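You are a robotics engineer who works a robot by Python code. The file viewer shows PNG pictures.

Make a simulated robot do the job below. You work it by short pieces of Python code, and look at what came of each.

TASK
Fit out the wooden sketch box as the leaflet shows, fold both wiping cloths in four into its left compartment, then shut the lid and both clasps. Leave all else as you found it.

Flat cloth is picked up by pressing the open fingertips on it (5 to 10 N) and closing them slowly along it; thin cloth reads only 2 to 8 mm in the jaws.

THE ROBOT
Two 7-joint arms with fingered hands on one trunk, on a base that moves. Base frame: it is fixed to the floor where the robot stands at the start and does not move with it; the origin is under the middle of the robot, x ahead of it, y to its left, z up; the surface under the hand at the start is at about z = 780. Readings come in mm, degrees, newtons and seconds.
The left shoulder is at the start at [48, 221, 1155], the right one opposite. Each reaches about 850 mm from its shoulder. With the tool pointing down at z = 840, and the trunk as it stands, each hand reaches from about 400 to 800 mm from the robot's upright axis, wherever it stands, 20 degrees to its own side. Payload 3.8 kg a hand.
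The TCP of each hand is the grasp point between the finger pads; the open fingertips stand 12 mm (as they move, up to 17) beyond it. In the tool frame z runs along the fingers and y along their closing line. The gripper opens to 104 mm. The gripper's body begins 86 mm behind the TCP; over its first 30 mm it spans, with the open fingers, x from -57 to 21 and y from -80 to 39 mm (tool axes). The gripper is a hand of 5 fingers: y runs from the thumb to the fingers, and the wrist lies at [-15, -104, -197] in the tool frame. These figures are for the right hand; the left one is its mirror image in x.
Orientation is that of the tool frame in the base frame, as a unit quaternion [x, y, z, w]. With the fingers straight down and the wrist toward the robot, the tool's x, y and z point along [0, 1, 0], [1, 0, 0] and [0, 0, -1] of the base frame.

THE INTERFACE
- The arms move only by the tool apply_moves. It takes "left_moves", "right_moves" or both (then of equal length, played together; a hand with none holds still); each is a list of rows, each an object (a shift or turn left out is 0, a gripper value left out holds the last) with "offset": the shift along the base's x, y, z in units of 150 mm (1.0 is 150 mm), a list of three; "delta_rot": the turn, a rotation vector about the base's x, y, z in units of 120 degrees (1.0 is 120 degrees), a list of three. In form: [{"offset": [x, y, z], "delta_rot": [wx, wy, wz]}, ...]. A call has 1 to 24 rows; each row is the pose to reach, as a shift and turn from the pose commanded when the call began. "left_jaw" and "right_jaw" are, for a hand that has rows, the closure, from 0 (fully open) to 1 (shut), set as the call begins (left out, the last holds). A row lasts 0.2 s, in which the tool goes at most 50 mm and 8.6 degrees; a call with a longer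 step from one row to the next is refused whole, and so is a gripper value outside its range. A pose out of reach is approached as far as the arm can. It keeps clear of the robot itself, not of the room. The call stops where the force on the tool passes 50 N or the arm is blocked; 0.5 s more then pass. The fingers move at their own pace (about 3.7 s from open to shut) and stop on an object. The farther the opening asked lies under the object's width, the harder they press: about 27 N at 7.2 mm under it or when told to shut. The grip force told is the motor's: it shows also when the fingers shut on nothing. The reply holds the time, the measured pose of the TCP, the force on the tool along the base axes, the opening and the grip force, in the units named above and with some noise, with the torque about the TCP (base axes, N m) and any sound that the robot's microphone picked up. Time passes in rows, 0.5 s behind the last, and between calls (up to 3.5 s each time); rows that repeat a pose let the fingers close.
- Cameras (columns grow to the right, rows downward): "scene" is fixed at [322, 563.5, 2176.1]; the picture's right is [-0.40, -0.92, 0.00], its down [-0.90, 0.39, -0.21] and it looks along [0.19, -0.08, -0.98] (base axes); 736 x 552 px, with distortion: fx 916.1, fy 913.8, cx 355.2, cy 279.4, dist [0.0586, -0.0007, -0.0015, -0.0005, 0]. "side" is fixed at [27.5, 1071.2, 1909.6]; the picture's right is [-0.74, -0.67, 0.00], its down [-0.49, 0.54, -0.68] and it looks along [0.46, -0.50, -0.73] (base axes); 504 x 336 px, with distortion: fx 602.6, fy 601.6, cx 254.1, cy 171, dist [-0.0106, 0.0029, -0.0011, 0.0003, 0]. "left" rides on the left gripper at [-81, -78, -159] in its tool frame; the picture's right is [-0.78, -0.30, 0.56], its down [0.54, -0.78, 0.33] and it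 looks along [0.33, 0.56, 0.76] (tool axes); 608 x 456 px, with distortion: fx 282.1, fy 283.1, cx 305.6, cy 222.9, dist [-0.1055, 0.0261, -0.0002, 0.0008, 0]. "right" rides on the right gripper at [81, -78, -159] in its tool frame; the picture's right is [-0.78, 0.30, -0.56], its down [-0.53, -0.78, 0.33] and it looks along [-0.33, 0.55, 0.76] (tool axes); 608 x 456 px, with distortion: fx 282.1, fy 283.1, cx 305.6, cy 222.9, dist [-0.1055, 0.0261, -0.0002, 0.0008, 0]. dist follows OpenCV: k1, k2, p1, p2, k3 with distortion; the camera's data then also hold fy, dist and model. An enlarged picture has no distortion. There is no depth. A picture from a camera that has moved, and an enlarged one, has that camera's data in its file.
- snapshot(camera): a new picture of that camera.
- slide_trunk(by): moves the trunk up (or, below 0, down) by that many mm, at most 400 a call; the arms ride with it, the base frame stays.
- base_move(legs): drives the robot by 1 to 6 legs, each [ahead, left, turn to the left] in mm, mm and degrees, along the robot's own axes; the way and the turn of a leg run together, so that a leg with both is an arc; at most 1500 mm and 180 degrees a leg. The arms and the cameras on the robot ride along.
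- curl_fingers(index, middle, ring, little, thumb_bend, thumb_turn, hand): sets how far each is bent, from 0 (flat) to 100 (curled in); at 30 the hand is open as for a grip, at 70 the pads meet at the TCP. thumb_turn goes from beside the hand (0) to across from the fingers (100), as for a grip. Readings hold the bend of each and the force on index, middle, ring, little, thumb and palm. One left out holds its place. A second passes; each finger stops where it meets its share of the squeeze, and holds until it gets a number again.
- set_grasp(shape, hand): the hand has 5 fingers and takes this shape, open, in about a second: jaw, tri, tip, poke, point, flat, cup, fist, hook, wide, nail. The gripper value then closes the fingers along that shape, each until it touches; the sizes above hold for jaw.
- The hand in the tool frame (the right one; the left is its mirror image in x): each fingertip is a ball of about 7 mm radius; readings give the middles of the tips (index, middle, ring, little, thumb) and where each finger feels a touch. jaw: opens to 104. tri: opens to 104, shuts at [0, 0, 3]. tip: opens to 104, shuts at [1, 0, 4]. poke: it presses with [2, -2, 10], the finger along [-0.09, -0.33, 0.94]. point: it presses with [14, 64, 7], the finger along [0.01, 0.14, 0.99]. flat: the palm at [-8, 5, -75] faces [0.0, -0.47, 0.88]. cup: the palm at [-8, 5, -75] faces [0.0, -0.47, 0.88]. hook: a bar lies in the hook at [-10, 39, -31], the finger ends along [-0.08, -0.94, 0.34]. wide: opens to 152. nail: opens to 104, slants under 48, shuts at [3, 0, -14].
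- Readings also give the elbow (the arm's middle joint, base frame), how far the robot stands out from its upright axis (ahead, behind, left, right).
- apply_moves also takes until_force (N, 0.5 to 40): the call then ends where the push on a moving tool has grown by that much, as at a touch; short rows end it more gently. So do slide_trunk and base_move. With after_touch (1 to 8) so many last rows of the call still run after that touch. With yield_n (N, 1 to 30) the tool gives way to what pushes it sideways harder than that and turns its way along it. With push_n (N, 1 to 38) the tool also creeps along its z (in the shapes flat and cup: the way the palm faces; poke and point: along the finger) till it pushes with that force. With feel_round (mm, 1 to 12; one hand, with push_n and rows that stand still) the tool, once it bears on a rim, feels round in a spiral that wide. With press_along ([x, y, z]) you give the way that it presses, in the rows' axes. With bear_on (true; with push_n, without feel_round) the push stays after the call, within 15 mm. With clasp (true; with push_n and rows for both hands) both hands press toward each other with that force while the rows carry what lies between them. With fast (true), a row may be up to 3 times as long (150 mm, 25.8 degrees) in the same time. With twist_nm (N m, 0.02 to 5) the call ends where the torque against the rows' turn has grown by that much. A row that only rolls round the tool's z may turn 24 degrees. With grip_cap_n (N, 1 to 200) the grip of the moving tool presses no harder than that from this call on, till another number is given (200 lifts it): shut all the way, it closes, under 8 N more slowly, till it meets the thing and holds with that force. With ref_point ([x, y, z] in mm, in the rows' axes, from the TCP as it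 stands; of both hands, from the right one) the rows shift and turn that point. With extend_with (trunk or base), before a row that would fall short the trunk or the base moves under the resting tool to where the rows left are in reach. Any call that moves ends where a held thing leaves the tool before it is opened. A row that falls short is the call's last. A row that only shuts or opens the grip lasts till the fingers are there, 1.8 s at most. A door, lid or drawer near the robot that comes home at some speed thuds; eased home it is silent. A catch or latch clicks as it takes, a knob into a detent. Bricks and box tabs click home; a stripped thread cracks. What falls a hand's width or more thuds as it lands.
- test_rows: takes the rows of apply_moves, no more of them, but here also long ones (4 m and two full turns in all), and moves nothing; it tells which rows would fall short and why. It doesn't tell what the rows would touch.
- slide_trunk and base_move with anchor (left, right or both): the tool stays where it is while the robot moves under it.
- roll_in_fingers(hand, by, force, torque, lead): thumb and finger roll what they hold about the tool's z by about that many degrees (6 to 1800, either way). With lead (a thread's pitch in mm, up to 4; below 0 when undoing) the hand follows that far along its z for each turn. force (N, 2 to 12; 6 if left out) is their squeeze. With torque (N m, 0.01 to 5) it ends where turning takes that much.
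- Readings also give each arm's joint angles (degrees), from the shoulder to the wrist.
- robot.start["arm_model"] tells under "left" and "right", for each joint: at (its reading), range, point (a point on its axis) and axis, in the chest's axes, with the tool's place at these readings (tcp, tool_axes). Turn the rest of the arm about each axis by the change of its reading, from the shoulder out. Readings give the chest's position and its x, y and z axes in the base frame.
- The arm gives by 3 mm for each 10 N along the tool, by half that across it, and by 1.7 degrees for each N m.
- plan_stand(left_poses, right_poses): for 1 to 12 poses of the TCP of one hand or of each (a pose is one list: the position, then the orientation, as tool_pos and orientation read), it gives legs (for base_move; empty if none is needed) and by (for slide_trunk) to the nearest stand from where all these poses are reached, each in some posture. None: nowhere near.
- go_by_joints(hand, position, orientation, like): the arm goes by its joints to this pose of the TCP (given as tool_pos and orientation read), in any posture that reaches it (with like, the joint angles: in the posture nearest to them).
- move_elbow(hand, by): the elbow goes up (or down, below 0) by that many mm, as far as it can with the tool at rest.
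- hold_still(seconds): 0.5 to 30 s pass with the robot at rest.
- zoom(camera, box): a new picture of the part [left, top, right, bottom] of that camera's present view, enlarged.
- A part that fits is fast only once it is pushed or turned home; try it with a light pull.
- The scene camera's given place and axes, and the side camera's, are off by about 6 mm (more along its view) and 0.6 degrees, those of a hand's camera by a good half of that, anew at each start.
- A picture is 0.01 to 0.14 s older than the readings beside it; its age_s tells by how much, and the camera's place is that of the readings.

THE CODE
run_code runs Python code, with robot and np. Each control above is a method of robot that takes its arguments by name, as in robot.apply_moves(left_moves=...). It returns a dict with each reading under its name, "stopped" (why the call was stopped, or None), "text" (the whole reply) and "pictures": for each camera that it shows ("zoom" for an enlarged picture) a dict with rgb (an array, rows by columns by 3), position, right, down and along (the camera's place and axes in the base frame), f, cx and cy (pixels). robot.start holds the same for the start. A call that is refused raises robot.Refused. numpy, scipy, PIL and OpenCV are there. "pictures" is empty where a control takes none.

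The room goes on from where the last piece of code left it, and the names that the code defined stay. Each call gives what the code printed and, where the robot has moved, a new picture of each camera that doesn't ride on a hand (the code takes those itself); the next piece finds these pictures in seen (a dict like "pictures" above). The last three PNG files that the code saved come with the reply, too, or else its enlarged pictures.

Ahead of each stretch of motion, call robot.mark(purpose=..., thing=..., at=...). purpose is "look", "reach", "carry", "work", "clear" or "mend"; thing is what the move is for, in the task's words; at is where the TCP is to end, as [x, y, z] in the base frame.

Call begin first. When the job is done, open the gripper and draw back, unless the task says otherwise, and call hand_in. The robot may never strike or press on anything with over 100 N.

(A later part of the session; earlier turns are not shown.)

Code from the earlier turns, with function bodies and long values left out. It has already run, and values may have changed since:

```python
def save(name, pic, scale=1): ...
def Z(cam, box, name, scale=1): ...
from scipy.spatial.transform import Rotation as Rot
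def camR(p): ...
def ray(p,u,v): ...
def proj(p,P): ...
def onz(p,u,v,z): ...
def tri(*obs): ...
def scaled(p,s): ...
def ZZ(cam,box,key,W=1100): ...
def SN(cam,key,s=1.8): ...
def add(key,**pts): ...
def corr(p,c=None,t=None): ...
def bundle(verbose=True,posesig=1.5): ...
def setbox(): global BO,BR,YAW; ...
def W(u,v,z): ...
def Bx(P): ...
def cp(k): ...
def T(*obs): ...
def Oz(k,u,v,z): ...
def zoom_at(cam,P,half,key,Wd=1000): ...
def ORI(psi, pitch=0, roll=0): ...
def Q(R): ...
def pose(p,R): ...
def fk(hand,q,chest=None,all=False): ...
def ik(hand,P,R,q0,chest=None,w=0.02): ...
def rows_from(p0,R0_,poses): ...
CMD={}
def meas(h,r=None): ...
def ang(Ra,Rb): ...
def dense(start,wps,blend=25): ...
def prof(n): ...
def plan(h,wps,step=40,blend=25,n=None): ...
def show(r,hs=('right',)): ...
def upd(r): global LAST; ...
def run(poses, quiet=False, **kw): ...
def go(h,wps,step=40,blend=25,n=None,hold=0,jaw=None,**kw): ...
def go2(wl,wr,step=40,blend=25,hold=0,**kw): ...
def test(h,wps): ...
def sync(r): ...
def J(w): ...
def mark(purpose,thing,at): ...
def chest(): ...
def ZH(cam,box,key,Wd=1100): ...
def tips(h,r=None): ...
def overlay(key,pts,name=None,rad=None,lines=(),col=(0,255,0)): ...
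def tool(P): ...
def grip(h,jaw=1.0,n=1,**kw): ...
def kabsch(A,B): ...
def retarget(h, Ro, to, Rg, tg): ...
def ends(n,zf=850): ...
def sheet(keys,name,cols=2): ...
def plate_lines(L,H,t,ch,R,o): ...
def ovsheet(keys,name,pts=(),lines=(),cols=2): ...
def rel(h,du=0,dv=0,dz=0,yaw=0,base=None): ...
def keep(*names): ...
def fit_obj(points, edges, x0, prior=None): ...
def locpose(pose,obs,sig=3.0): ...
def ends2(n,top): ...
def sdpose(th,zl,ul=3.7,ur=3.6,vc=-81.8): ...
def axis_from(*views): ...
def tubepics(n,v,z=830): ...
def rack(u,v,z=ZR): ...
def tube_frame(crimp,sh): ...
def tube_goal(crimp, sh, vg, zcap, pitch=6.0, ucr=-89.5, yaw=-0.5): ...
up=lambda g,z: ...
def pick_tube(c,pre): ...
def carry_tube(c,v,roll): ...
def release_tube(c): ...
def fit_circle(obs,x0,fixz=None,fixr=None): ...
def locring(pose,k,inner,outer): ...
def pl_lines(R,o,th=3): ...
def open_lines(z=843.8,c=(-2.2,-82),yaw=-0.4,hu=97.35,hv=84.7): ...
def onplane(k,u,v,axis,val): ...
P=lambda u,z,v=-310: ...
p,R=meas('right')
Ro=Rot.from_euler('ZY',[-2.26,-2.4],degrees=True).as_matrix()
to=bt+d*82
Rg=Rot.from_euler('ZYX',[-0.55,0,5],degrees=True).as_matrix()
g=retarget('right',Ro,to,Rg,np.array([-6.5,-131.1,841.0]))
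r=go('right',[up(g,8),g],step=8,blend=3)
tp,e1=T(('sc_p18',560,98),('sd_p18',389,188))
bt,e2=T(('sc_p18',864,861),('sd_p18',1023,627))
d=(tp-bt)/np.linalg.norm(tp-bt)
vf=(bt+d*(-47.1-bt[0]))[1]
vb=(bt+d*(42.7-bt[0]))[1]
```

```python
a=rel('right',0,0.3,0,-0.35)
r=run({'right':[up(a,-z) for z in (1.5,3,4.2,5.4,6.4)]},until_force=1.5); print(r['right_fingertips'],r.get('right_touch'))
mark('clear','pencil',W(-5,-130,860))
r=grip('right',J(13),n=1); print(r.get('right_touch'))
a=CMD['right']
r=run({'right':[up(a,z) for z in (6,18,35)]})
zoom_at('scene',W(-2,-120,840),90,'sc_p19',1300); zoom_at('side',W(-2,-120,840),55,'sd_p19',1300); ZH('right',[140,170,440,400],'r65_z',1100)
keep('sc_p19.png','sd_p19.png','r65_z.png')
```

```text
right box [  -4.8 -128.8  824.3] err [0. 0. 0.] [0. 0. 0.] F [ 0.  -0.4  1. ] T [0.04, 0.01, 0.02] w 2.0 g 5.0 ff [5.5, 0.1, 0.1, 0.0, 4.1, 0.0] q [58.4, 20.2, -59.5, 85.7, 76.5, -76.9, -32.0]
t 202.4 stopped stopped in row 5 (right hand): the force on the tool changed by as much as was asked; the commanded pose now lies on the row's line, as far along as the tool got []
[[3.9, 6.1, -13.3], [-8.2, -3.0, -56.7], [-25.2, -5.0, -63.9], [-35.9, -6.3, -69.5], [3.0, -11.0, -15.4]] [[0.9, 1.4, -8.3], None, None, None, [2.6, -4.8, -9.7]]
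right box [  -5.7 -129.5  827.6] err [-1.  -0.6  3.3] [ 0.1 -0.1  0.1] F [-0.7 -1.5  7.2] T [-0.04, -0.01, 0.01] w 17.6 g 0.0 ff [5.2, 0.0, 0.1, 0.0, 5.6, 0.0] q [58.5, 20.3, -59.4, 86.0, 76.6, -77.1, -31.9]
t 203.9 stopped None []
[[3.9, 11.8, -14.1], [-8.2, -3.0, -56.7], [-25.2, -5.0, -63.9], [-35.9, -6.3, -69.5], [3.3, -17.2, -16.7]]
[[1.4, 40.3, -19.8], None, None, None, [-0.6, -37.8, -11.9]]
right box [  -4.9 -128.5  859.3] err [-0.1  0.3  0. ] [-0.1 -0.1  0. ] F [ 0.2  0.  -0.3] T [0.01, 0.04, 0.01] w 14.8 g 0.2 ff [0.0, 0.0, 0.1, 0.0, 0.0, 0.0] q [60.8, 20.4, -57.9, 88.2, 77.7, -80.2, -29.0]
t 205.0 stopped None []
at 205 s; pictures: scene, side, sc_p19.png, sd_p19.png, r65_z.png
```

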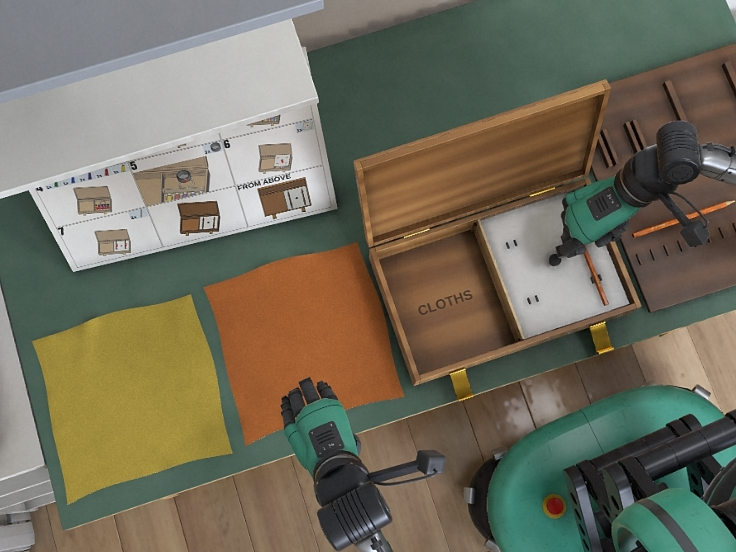

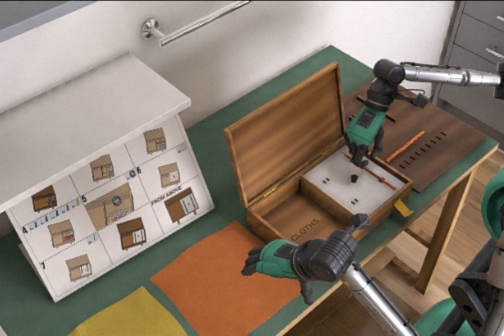

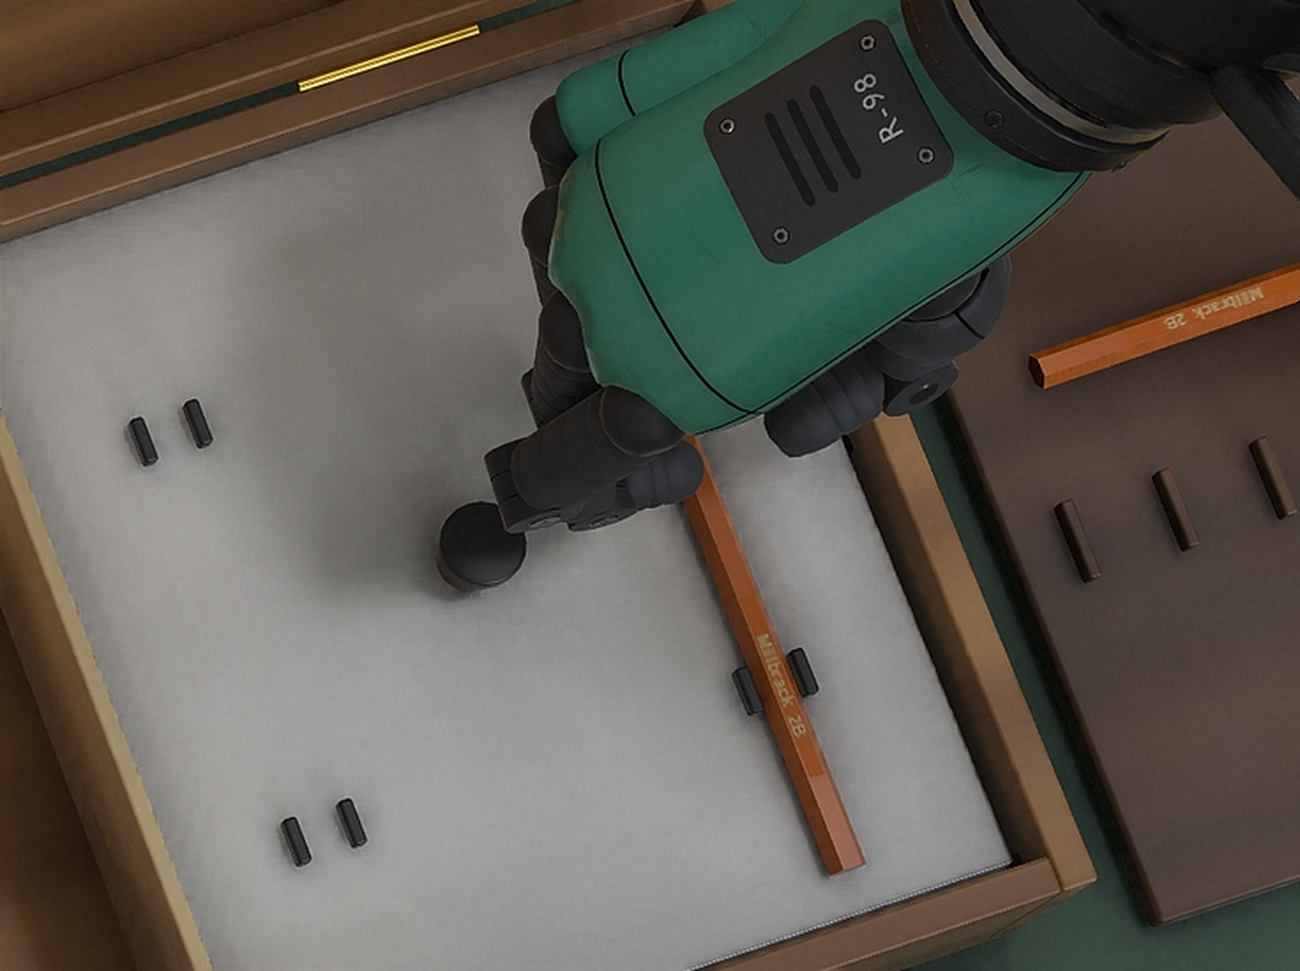

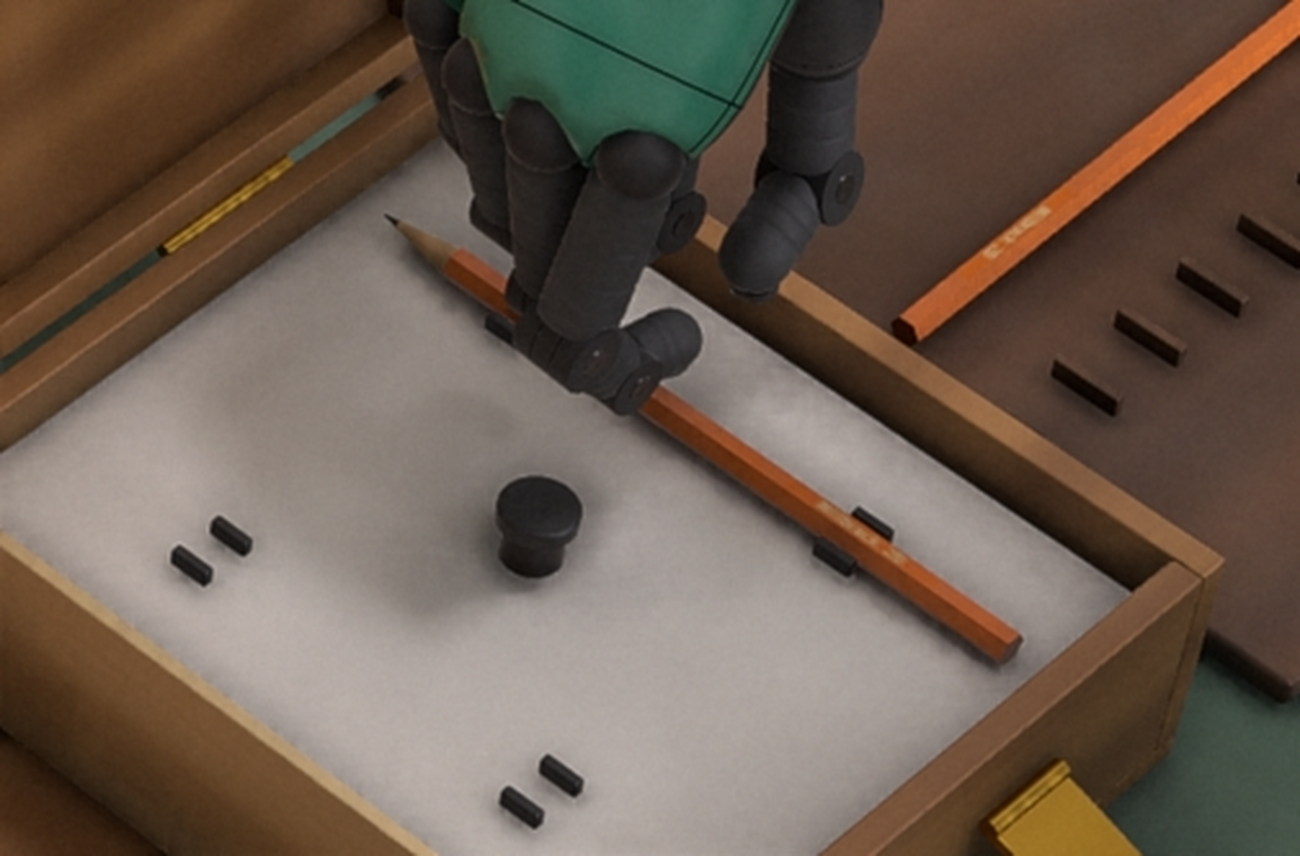

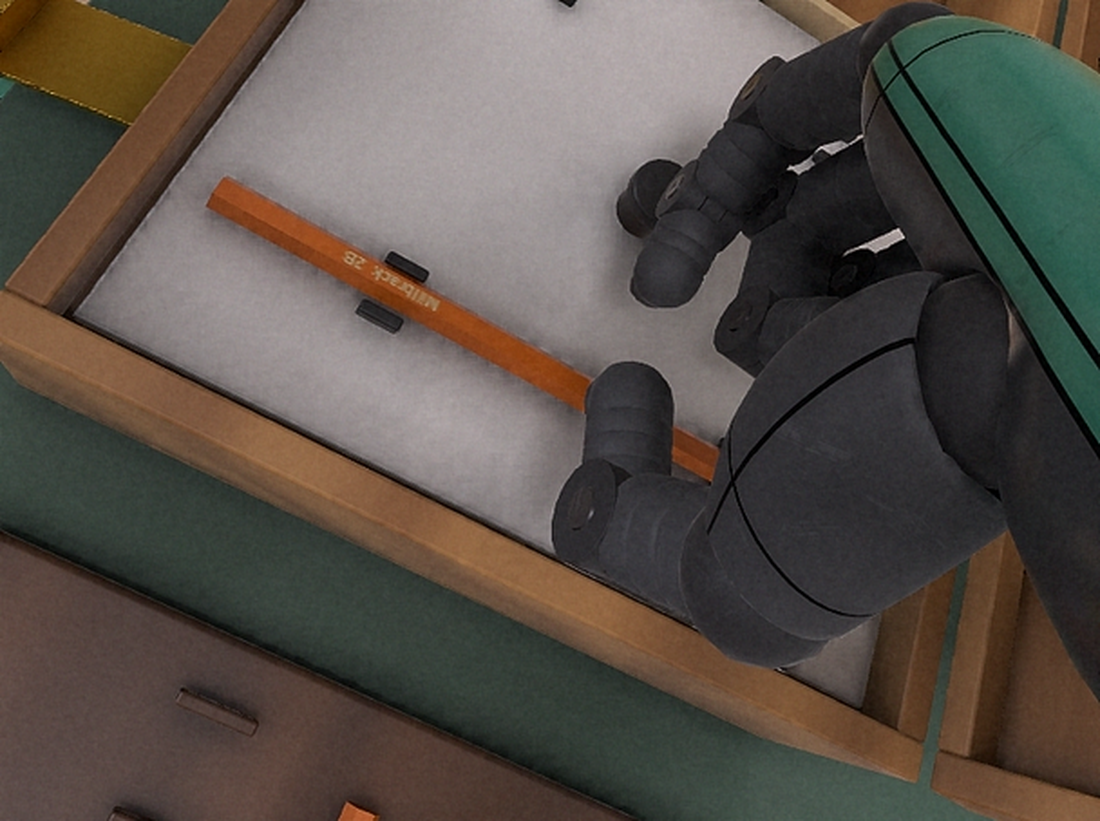

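```python
print('pencil1',T(('sc_p19',846,869),('sd_p19',1009,650),('r65_z',215,191)),Oz('sd_p19',386,214,835.3))
Rn=ORI(-3,-1.5); Rb=BR.T@Rn
tcp=np.array([3.7-1.5,-298-1.2,0])-Rb@np.array([3.4,-1.5,-11]); print(tcp)
g=(W(tcp[0],tcp[1],786),Rn)
mark('reach','pencil',W(tcp[0],tcp[1],781))
r=go('right',[(W(-3,-190,868),ORI(62,3,-3)),(W(2,-270,850),ORI(22,0,0)),up(g,25),up(g,5)],jaw=J(17.5))
r=run({'right':[up(g,-z) for z in (-2,0,2,3.5,5,6,7)]},until_force=3); print(r['right_fingertips'],r.get('right_touch'))
zoom_at('side',W(0,-298,797),24,'sd_p20',1000); ZH('right',[240,200,400,350],'r66_z',900); zoom_at('scene',W(-2,-82,835),100,'sc_pl2',1300)
keep('sd_p20.png','r66_z.png','sc_pl2.png')
```

```text
pencil1 (array([ -88.3, -128.9,  834.4]), [0.2, 0.1, 0.1]) [  83.2 -131.4  835.3]
[   3.8 -302.7  -11. ]
right box [   2.9 -302.8  791.1] err [-0.9 -0.   0.1] [ 0.  -0.1  0.2] F [ 0.3 -0.2  0.1] T [0.02, 0.05, 0.01] w 16.4 g 0.0 ff [0.0, 0.0, 0.0, 0.0, 0.1, 0.0] q [31.3, 45.4, -52.2, 123.6, 11.0, -82.2, 67.3]
t 208.7 stopped None []
right box [   4.2 -302.3  783.3] err [0. 0. 0.] [0. 0. 0.] F [1.1 1.1 1.1] T [-0.02, 0.07, -0.03] w 17.2 g 0.0 ff [0.1, 0.0, 0.0, 0.0, 1.6, 0.1] q [30.9, 44.9, -52.5, 122.4, 10.3, -81.3, 67.4]
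t 210.5 stopped stopped in row 7 (right hand): the force on the tool changed by as much as was asked; the commanded pose now lies on the row's line, as far along as the tool got []
[[3.1, 15.9, -12.9], [-8.1, -3.9, -48.0], [-24.7, -7.4, -55.1], [-35.6, -8.0, -61.3], [3.4, -16.2, -14.9]] [None, None, None, None, [-3.3, -31.9, -12.5]]
at 210 s; pictures: scene, side, sd_p20.png, r66_z.png, sc_pl2.png
```

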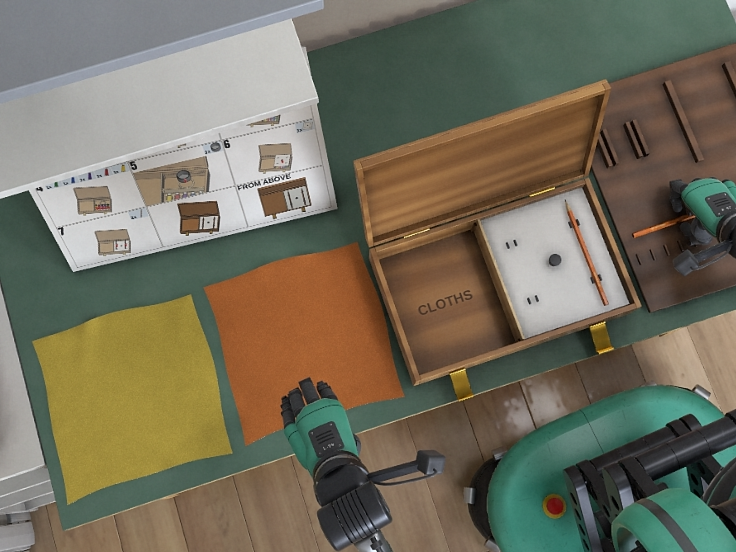

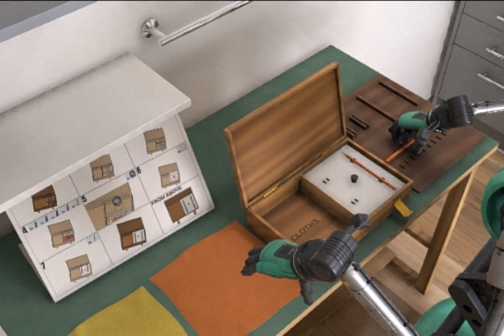

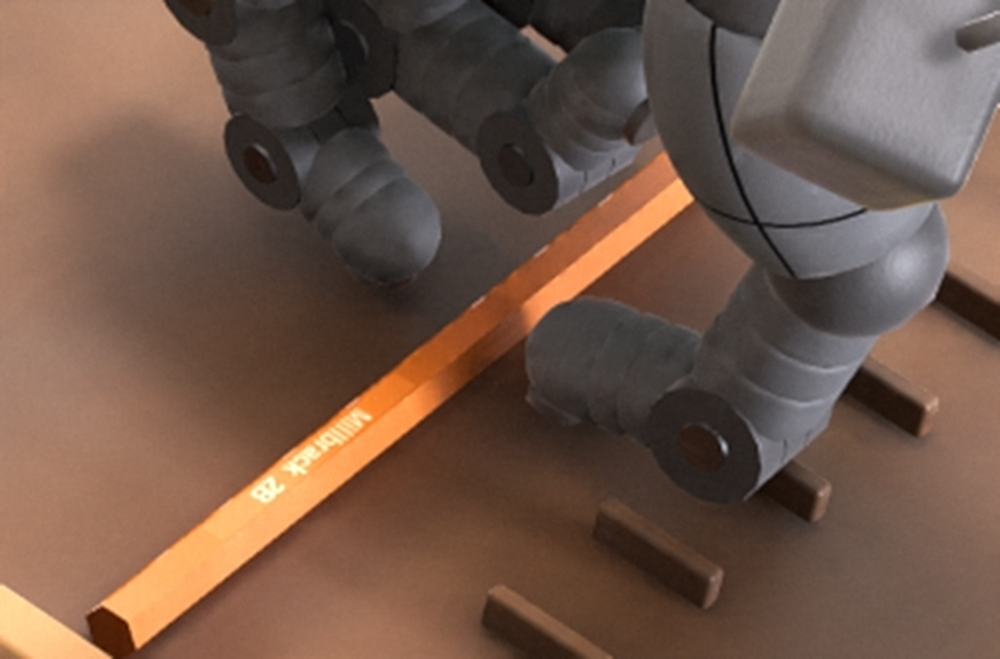

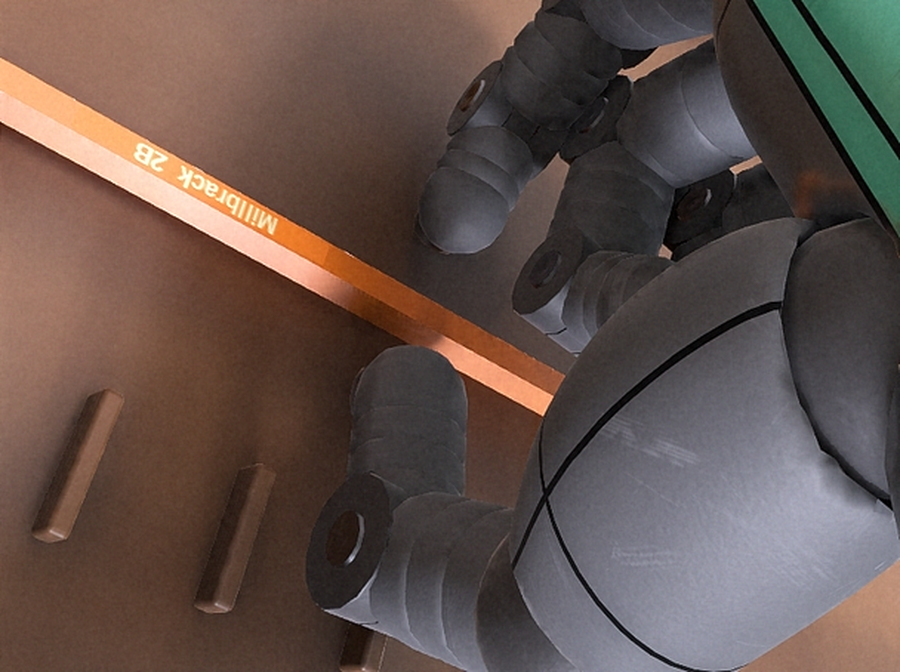

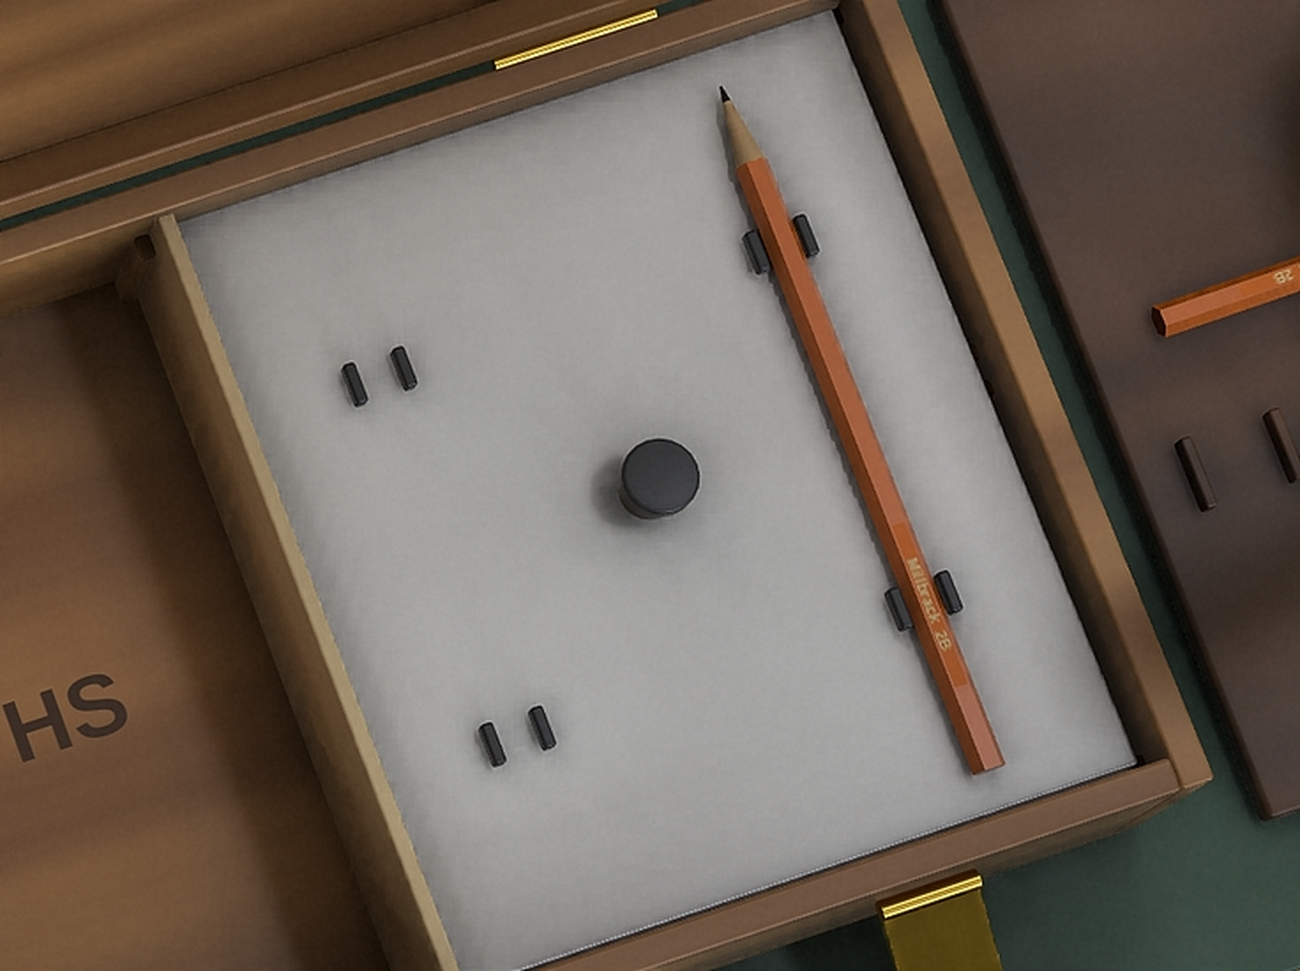

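```python
Rn=ORI(-5,-1.2)
g=(W(tcp[0]+1,tcp[1]+2.0,783),Rn)
r=run({'right':[up(g,-z) for z in (0,1.2,2.2,3.2,4)]},until_force=3); print(r['right_fingertips'],r.get('right_touch'))
a=(CMD['right'][0],Rn)
r=run({'right':[a]*2},push_n=3.5); print(r['right_fingertips'],r.get('right_touch'))
if Bx(CMD['right'][0])[2]<781.6:
    r=grip('right',1.0,n=3,grip_cap_n=5,push_n=3); print(r.get('right_touch'))
zoom_at('side',W(0,-298,797),24,'sd_p21',1000); ZH('right',[240,200,400,350],'r67_z',900)
keep('sd_p21.png','r67_z.png')
```

```text
right box [   3.9 -300.9  782. ] err [0. 0. 0.] [0. 0. 0.] F [ 0.3 -0.2  0.5] T [0.01, 0.01, 0.02] w 17.6 g 0.1 ff [0.2, 0.0, 0.1, 0.0, 0.5, 0.0] q [30.8, 43.5, -52.7, 121.9, 8.9, -83.2, 69.0]
t 212.1 stopped stopped in row 5 (right hand): the force on the tool changed by as much as was asked; the commanded pose now lies on the row's line, as far along as the tool got []
[[3.1, 15.9, -12.9], [-8.1, -3.9, -48.0], [-24.7, -7.4, -55.1], [-35.6, -8.0, -61.3], [2.4, -16.8, -15.8]] [None, None, None, None, [3.1, -17.2, -7.0]]
right box [   3.7 -301.1  781.7] err [0. 0. 0.] [0. 0. 0.] F [-0.1 -0.3  3.2] T [0.0, 0.01, -0.02] w 17.9 g 0.0 ff [2.0, 0.1, 0.0, 0.1, 1.7, 0.0] q [30.8, 43.7, -52.4, 121.8, 9.8, -82.8, 68.4]
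t 212.8 stopped None []
[[3.0, 16.2, -13.5], [-8.1, -3.9, -48.0], [-24.7, -7.4, -55.1], [-35.6, -8.0, -61.3], [3.5, -15.8, -14.7]] [[6.7, 12.4, -6.8], None, None, None, [3.4, -15.8, -7.1]]
at 213 s; pictures: scene, side, sd_p21.png, r67_z.png
```

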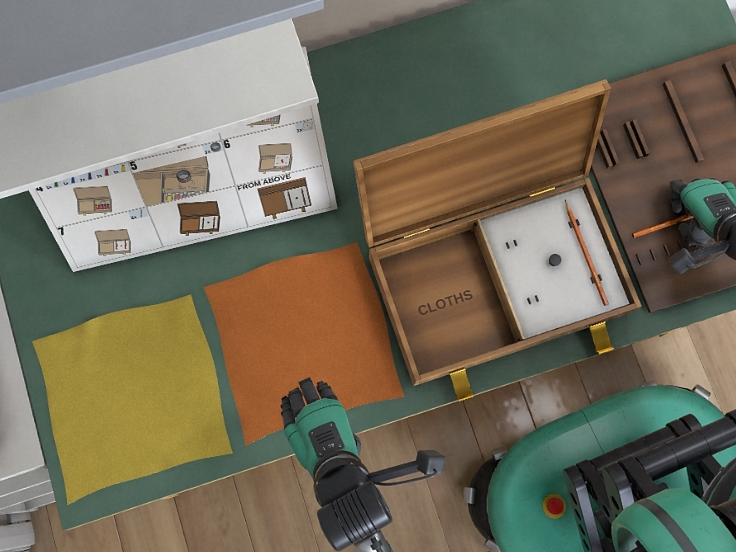

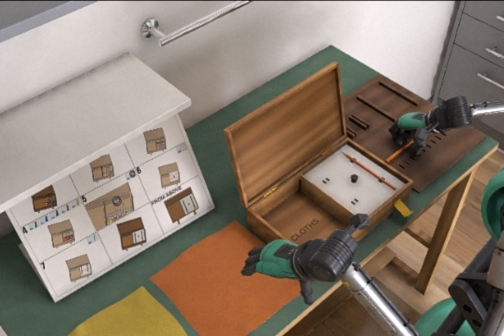

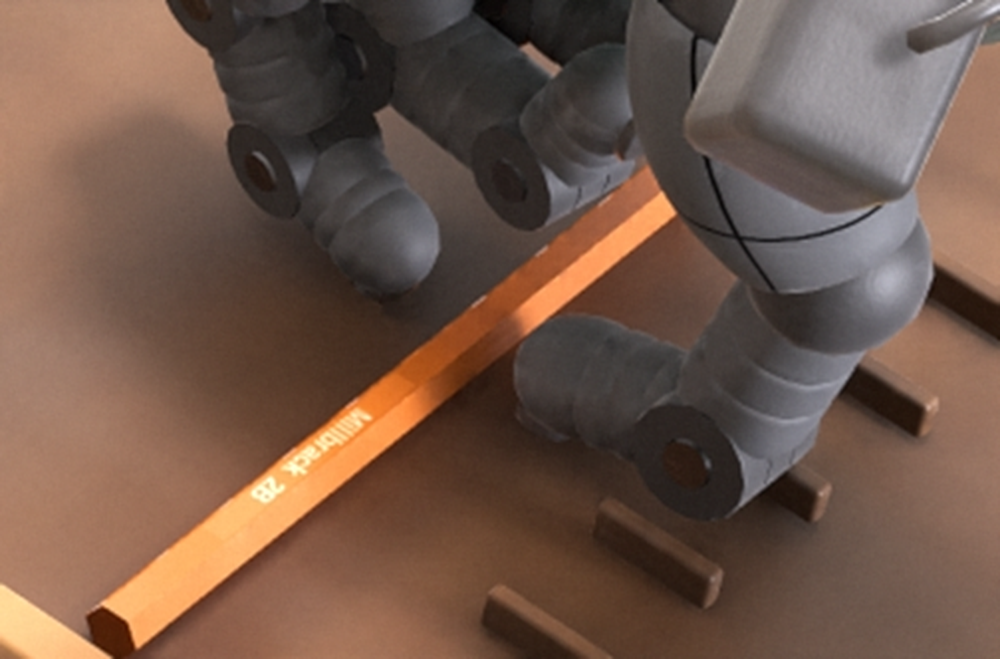

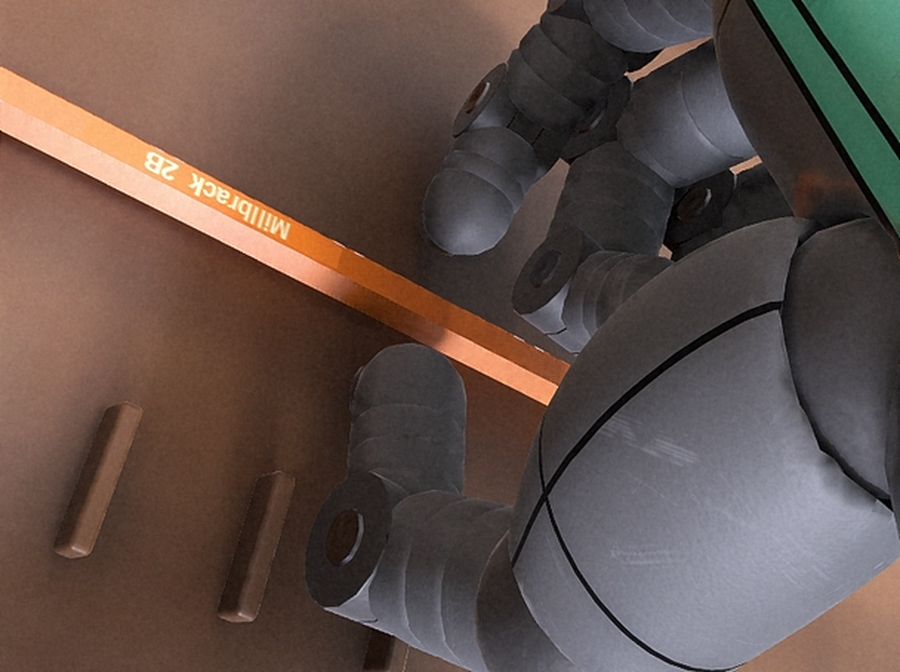

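```python
r=grip('right',1.0,n=3,grip_cap_n=5,push_n=3); print(r.get('right_touch'))
mark('carry','pencil',W(-12,-30,826))
a=(CMD['right'][0],Rn)
r=run({'right':[up(a,z) for z in (8,16,24)]}); print(r['right_fingertips'],r.get('right_touch'))
zoom_at('side',W(5,-304,815),45,'sd_p22',1000); zoom_at('scene',W(5,-304,815),75,'sc_p22',1100); ZH('right',[120,150,480,420],'r68_z',1000)
keep('sd_p22.png','sc_p22.png','r68_z.png')
```

```text
right box [   4.1 -300.8  781.1] err [0. 0. 0.] [0. 0. 0.] F [0.2 0.3 3.3] T [0.01, -0.03, 0.01] w 3.9 g 4.7 ff [6.8, 0.0, 0.1, 0.0, 3.9, 0.0] q [30.8, 43.7, -52.5, 121.7, 9.7, -82.6, 68.5]
t 214.7 stopped None []
[[4.2, 7.6, -13.8], [-8.0, -3.0, -55.1], [-24.9, -7.0, -61.3], [-36.2, -6.5, -68.3], [3.0, -10.6, -16.2]]
[[2.9, 4.1, -9.4], None, None, None, [3.7, -6.2, -11.7]]
right box [   3.4 -301.3  803.7] err [-0.7 -0.5 -1.4] [ 0.1  0.1 -0.2] F [ 0.1 -0.1 -0.4] T [0.0, 0.0, 0.0] w 2.7 g 5.4 ff [3.6, 0.1, 0.1, 0.0, 3.4, 0.0] q [31.9, 43.8, -50.8, 124.3, 11.7, -86.2, 67.8]
t 215.8 stopped None []
[[4.1, 5.6, -14.6], [-8.2, -4.0, -57.2], [-25.0, -4.8, -64.1], [-36.2, -6.3, -68.9], [3.0, -10.6, -16.2]] [[2.7, 1.7, -9.7], None, None, None, [1.7, -4.5, -11.1]]
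at 216 s; pictures: scene, side, sd_p22.png, sc_p22.png, r68_z.png
```

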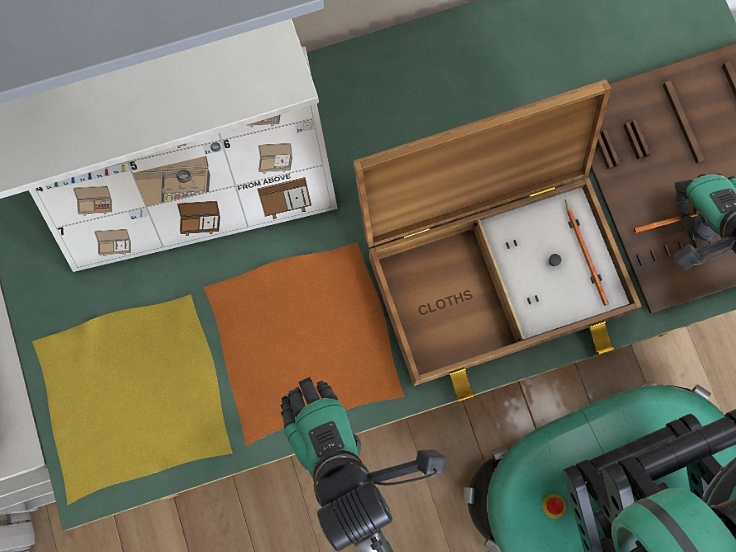

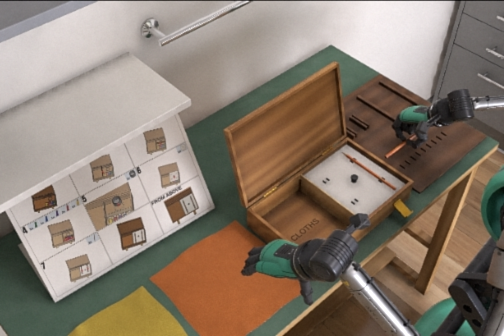

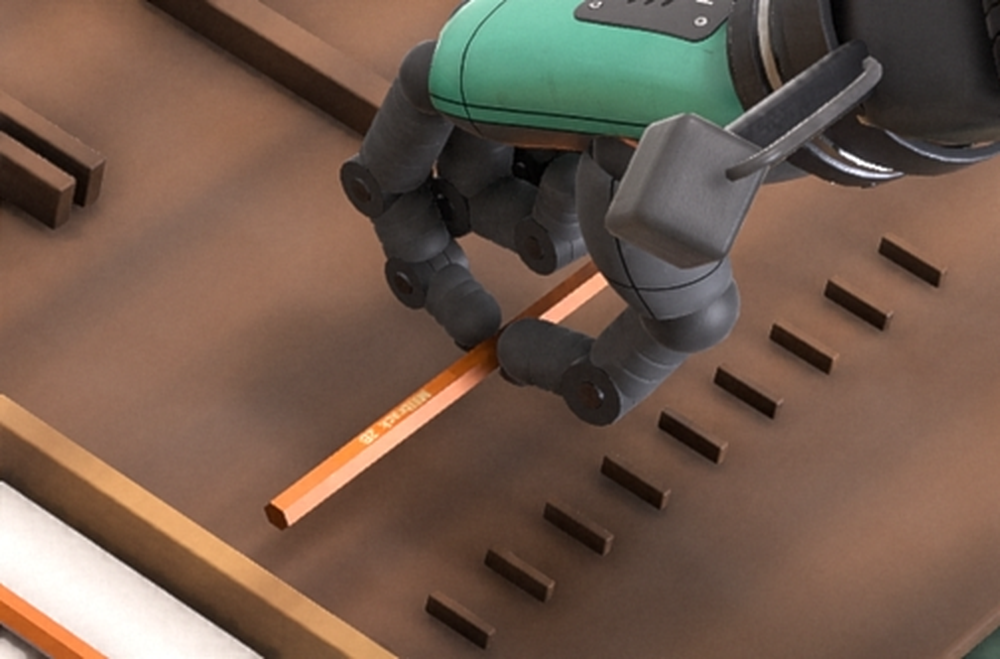

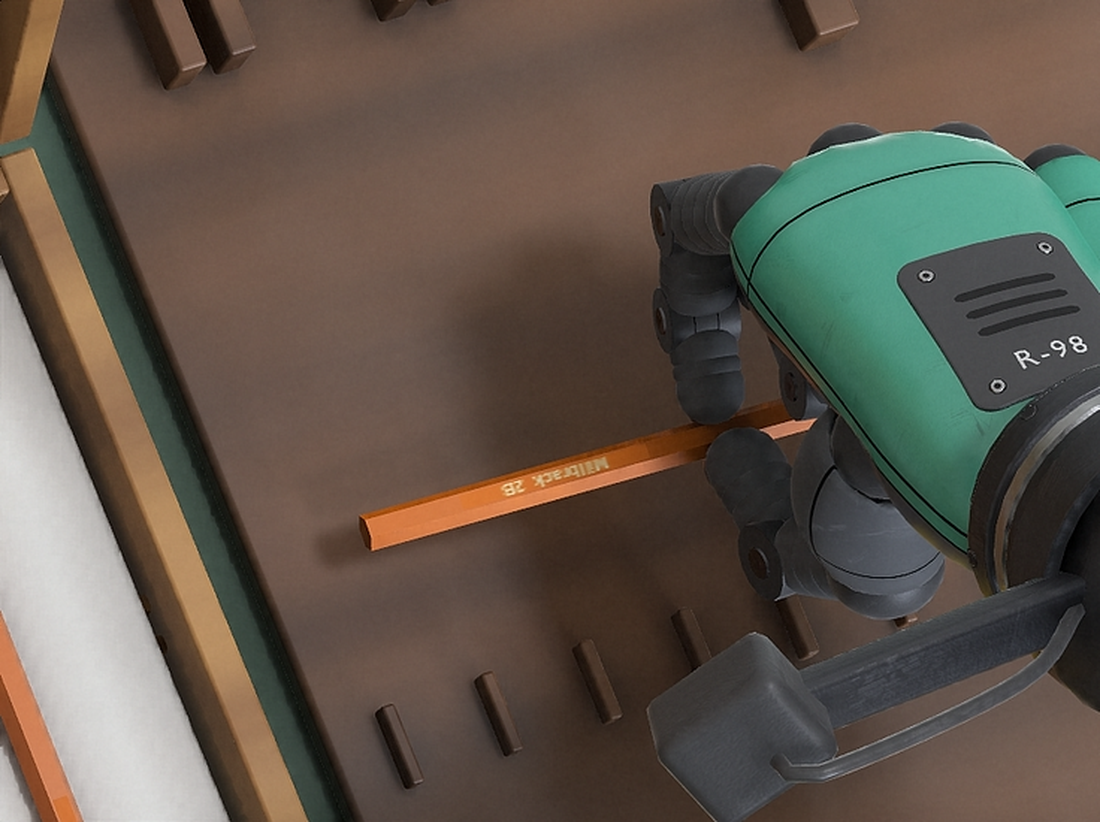

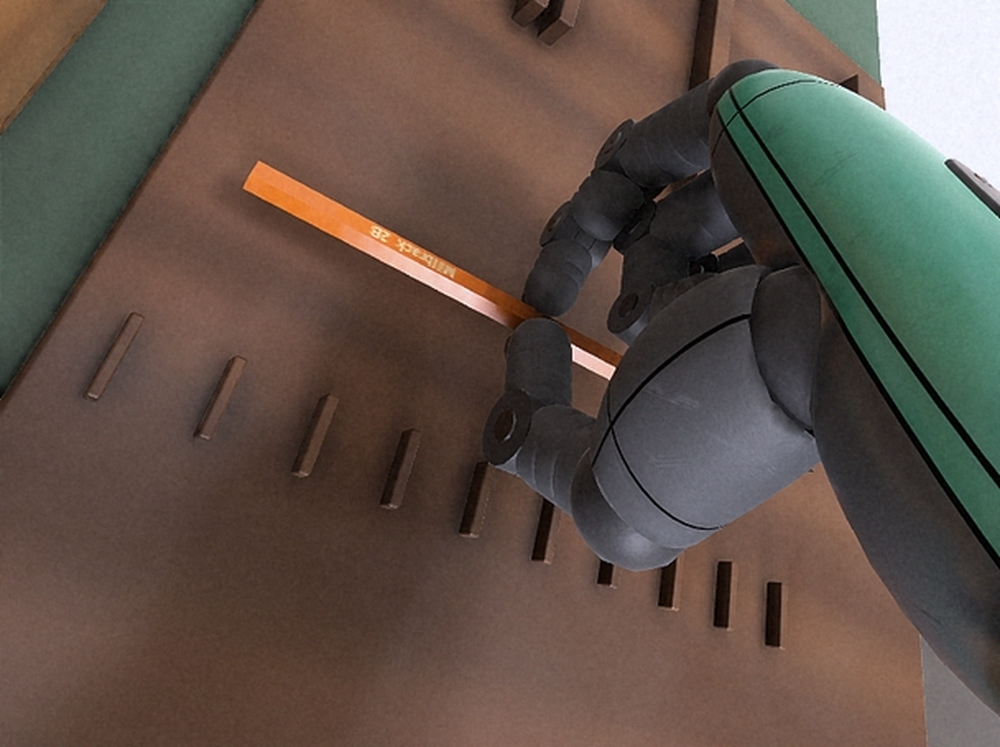

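```python
bt,e=T(('sc_p22',365,532),('sd_p22',276,517),('r68_z',251,176)); p,R=meas('right'); pn=Bx(p+R@np.array([3.3,-2,-10]))+np.array([1,1,1.2]); print(bt,e,pn,np.linalg.norm(pn-bt))
d=(pn-bt)/np.linalg.norm(pn-bt); yw=np.degrees(np.arctan2(d[1],d[0])); pt=np.degrees(np.arcsin(d[2])); print(yw,pt)
cl={'bl_l':(353,384),'bl_r':(403,367),'fl_l':(491,744),'fl_r':(541,727)}
CL={k:Oz('sc_pl2',*a,835) for k,a in cl.items()}; cb=(CL['bl_l']+CL['bl_r'])/2; cf=(CL['fl_l']+CL['fl_r'])/2; print(cb,cf)
Ro=Rot.from_euler('ZY',[yw,-pt],degrees=True).as_matrix()
Rg=Rot.from_euler('ZYX',[-0.2,0,8],degrees=True).as_matrix()
g=retarget('right',Ro,pn,Rg,np.array([-14,-30.3,853.0])); print(Bx(g[0]),Rot.from_matrix(BR.T@g[1]@(BR.T@ORI(90)).T).as_rotvec(degrees=True))
wp=[(W(3,-300,850),ORI(0,0,0)),(W(-3,-255,872),ORI(25,0,1)),(W(-10,-130,876),ORI(66,0,5)),up(g,16),g]
r=go('right',wp,step=32); print(r['right_fingertips'],r.get('right_touch'))
zoom_at('scene',W(-2,-50,845),90,'sc_p23',1300); zoom_at('side',W(-2,-50,845),55,'sd_p23',1300); ZH('right',[160,170,380,340],'r69_z',1100)
keep('sc_p23.png','sd_p23.png','r69_z.png')
```

```text
[   8.9 -224.4  804.1] [0.7, 0.5, 0.5] [   2.5 -296.9  814.9] 73.60813844900194
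-95.0092498228846 8.407679046696959
[ 44.  -30.2 835. ] [-45.9 -29.7 835. ]
[-11.7 -27.  843.1] [9.2 8.5 0.3]
right box [-11.9 -27.4 841.5] err [-0.2 -0.3 -1.6] [-0.   0.1 -0.1] F [ 0.2  0.1 -0.1] T [-0.02, 0.03, 0.03] w 2.7 g 5.0 ff [3.6, 0.0, 0.0, 0.0, 3.3, 0.0] q [56.4, 10.8, -58.4, 80.3, 77.6, -64.9, -33.4]
t 220.2 stopped None []
[[4.1, 5.6, -14.6], [-7.8, -2.8, -56.5], [-25.0, -4.8, -64.1], [-36.2, -6.3, -68.9], [3.0, -10.6, -16.2]] [[2.0, 1.9, -10.2], None, None, None, [2.4, -4.9, -11.0]]
at 220 s; pictures: scene, side, sc_p23.png, sd_p23.png, r69_z.png
```

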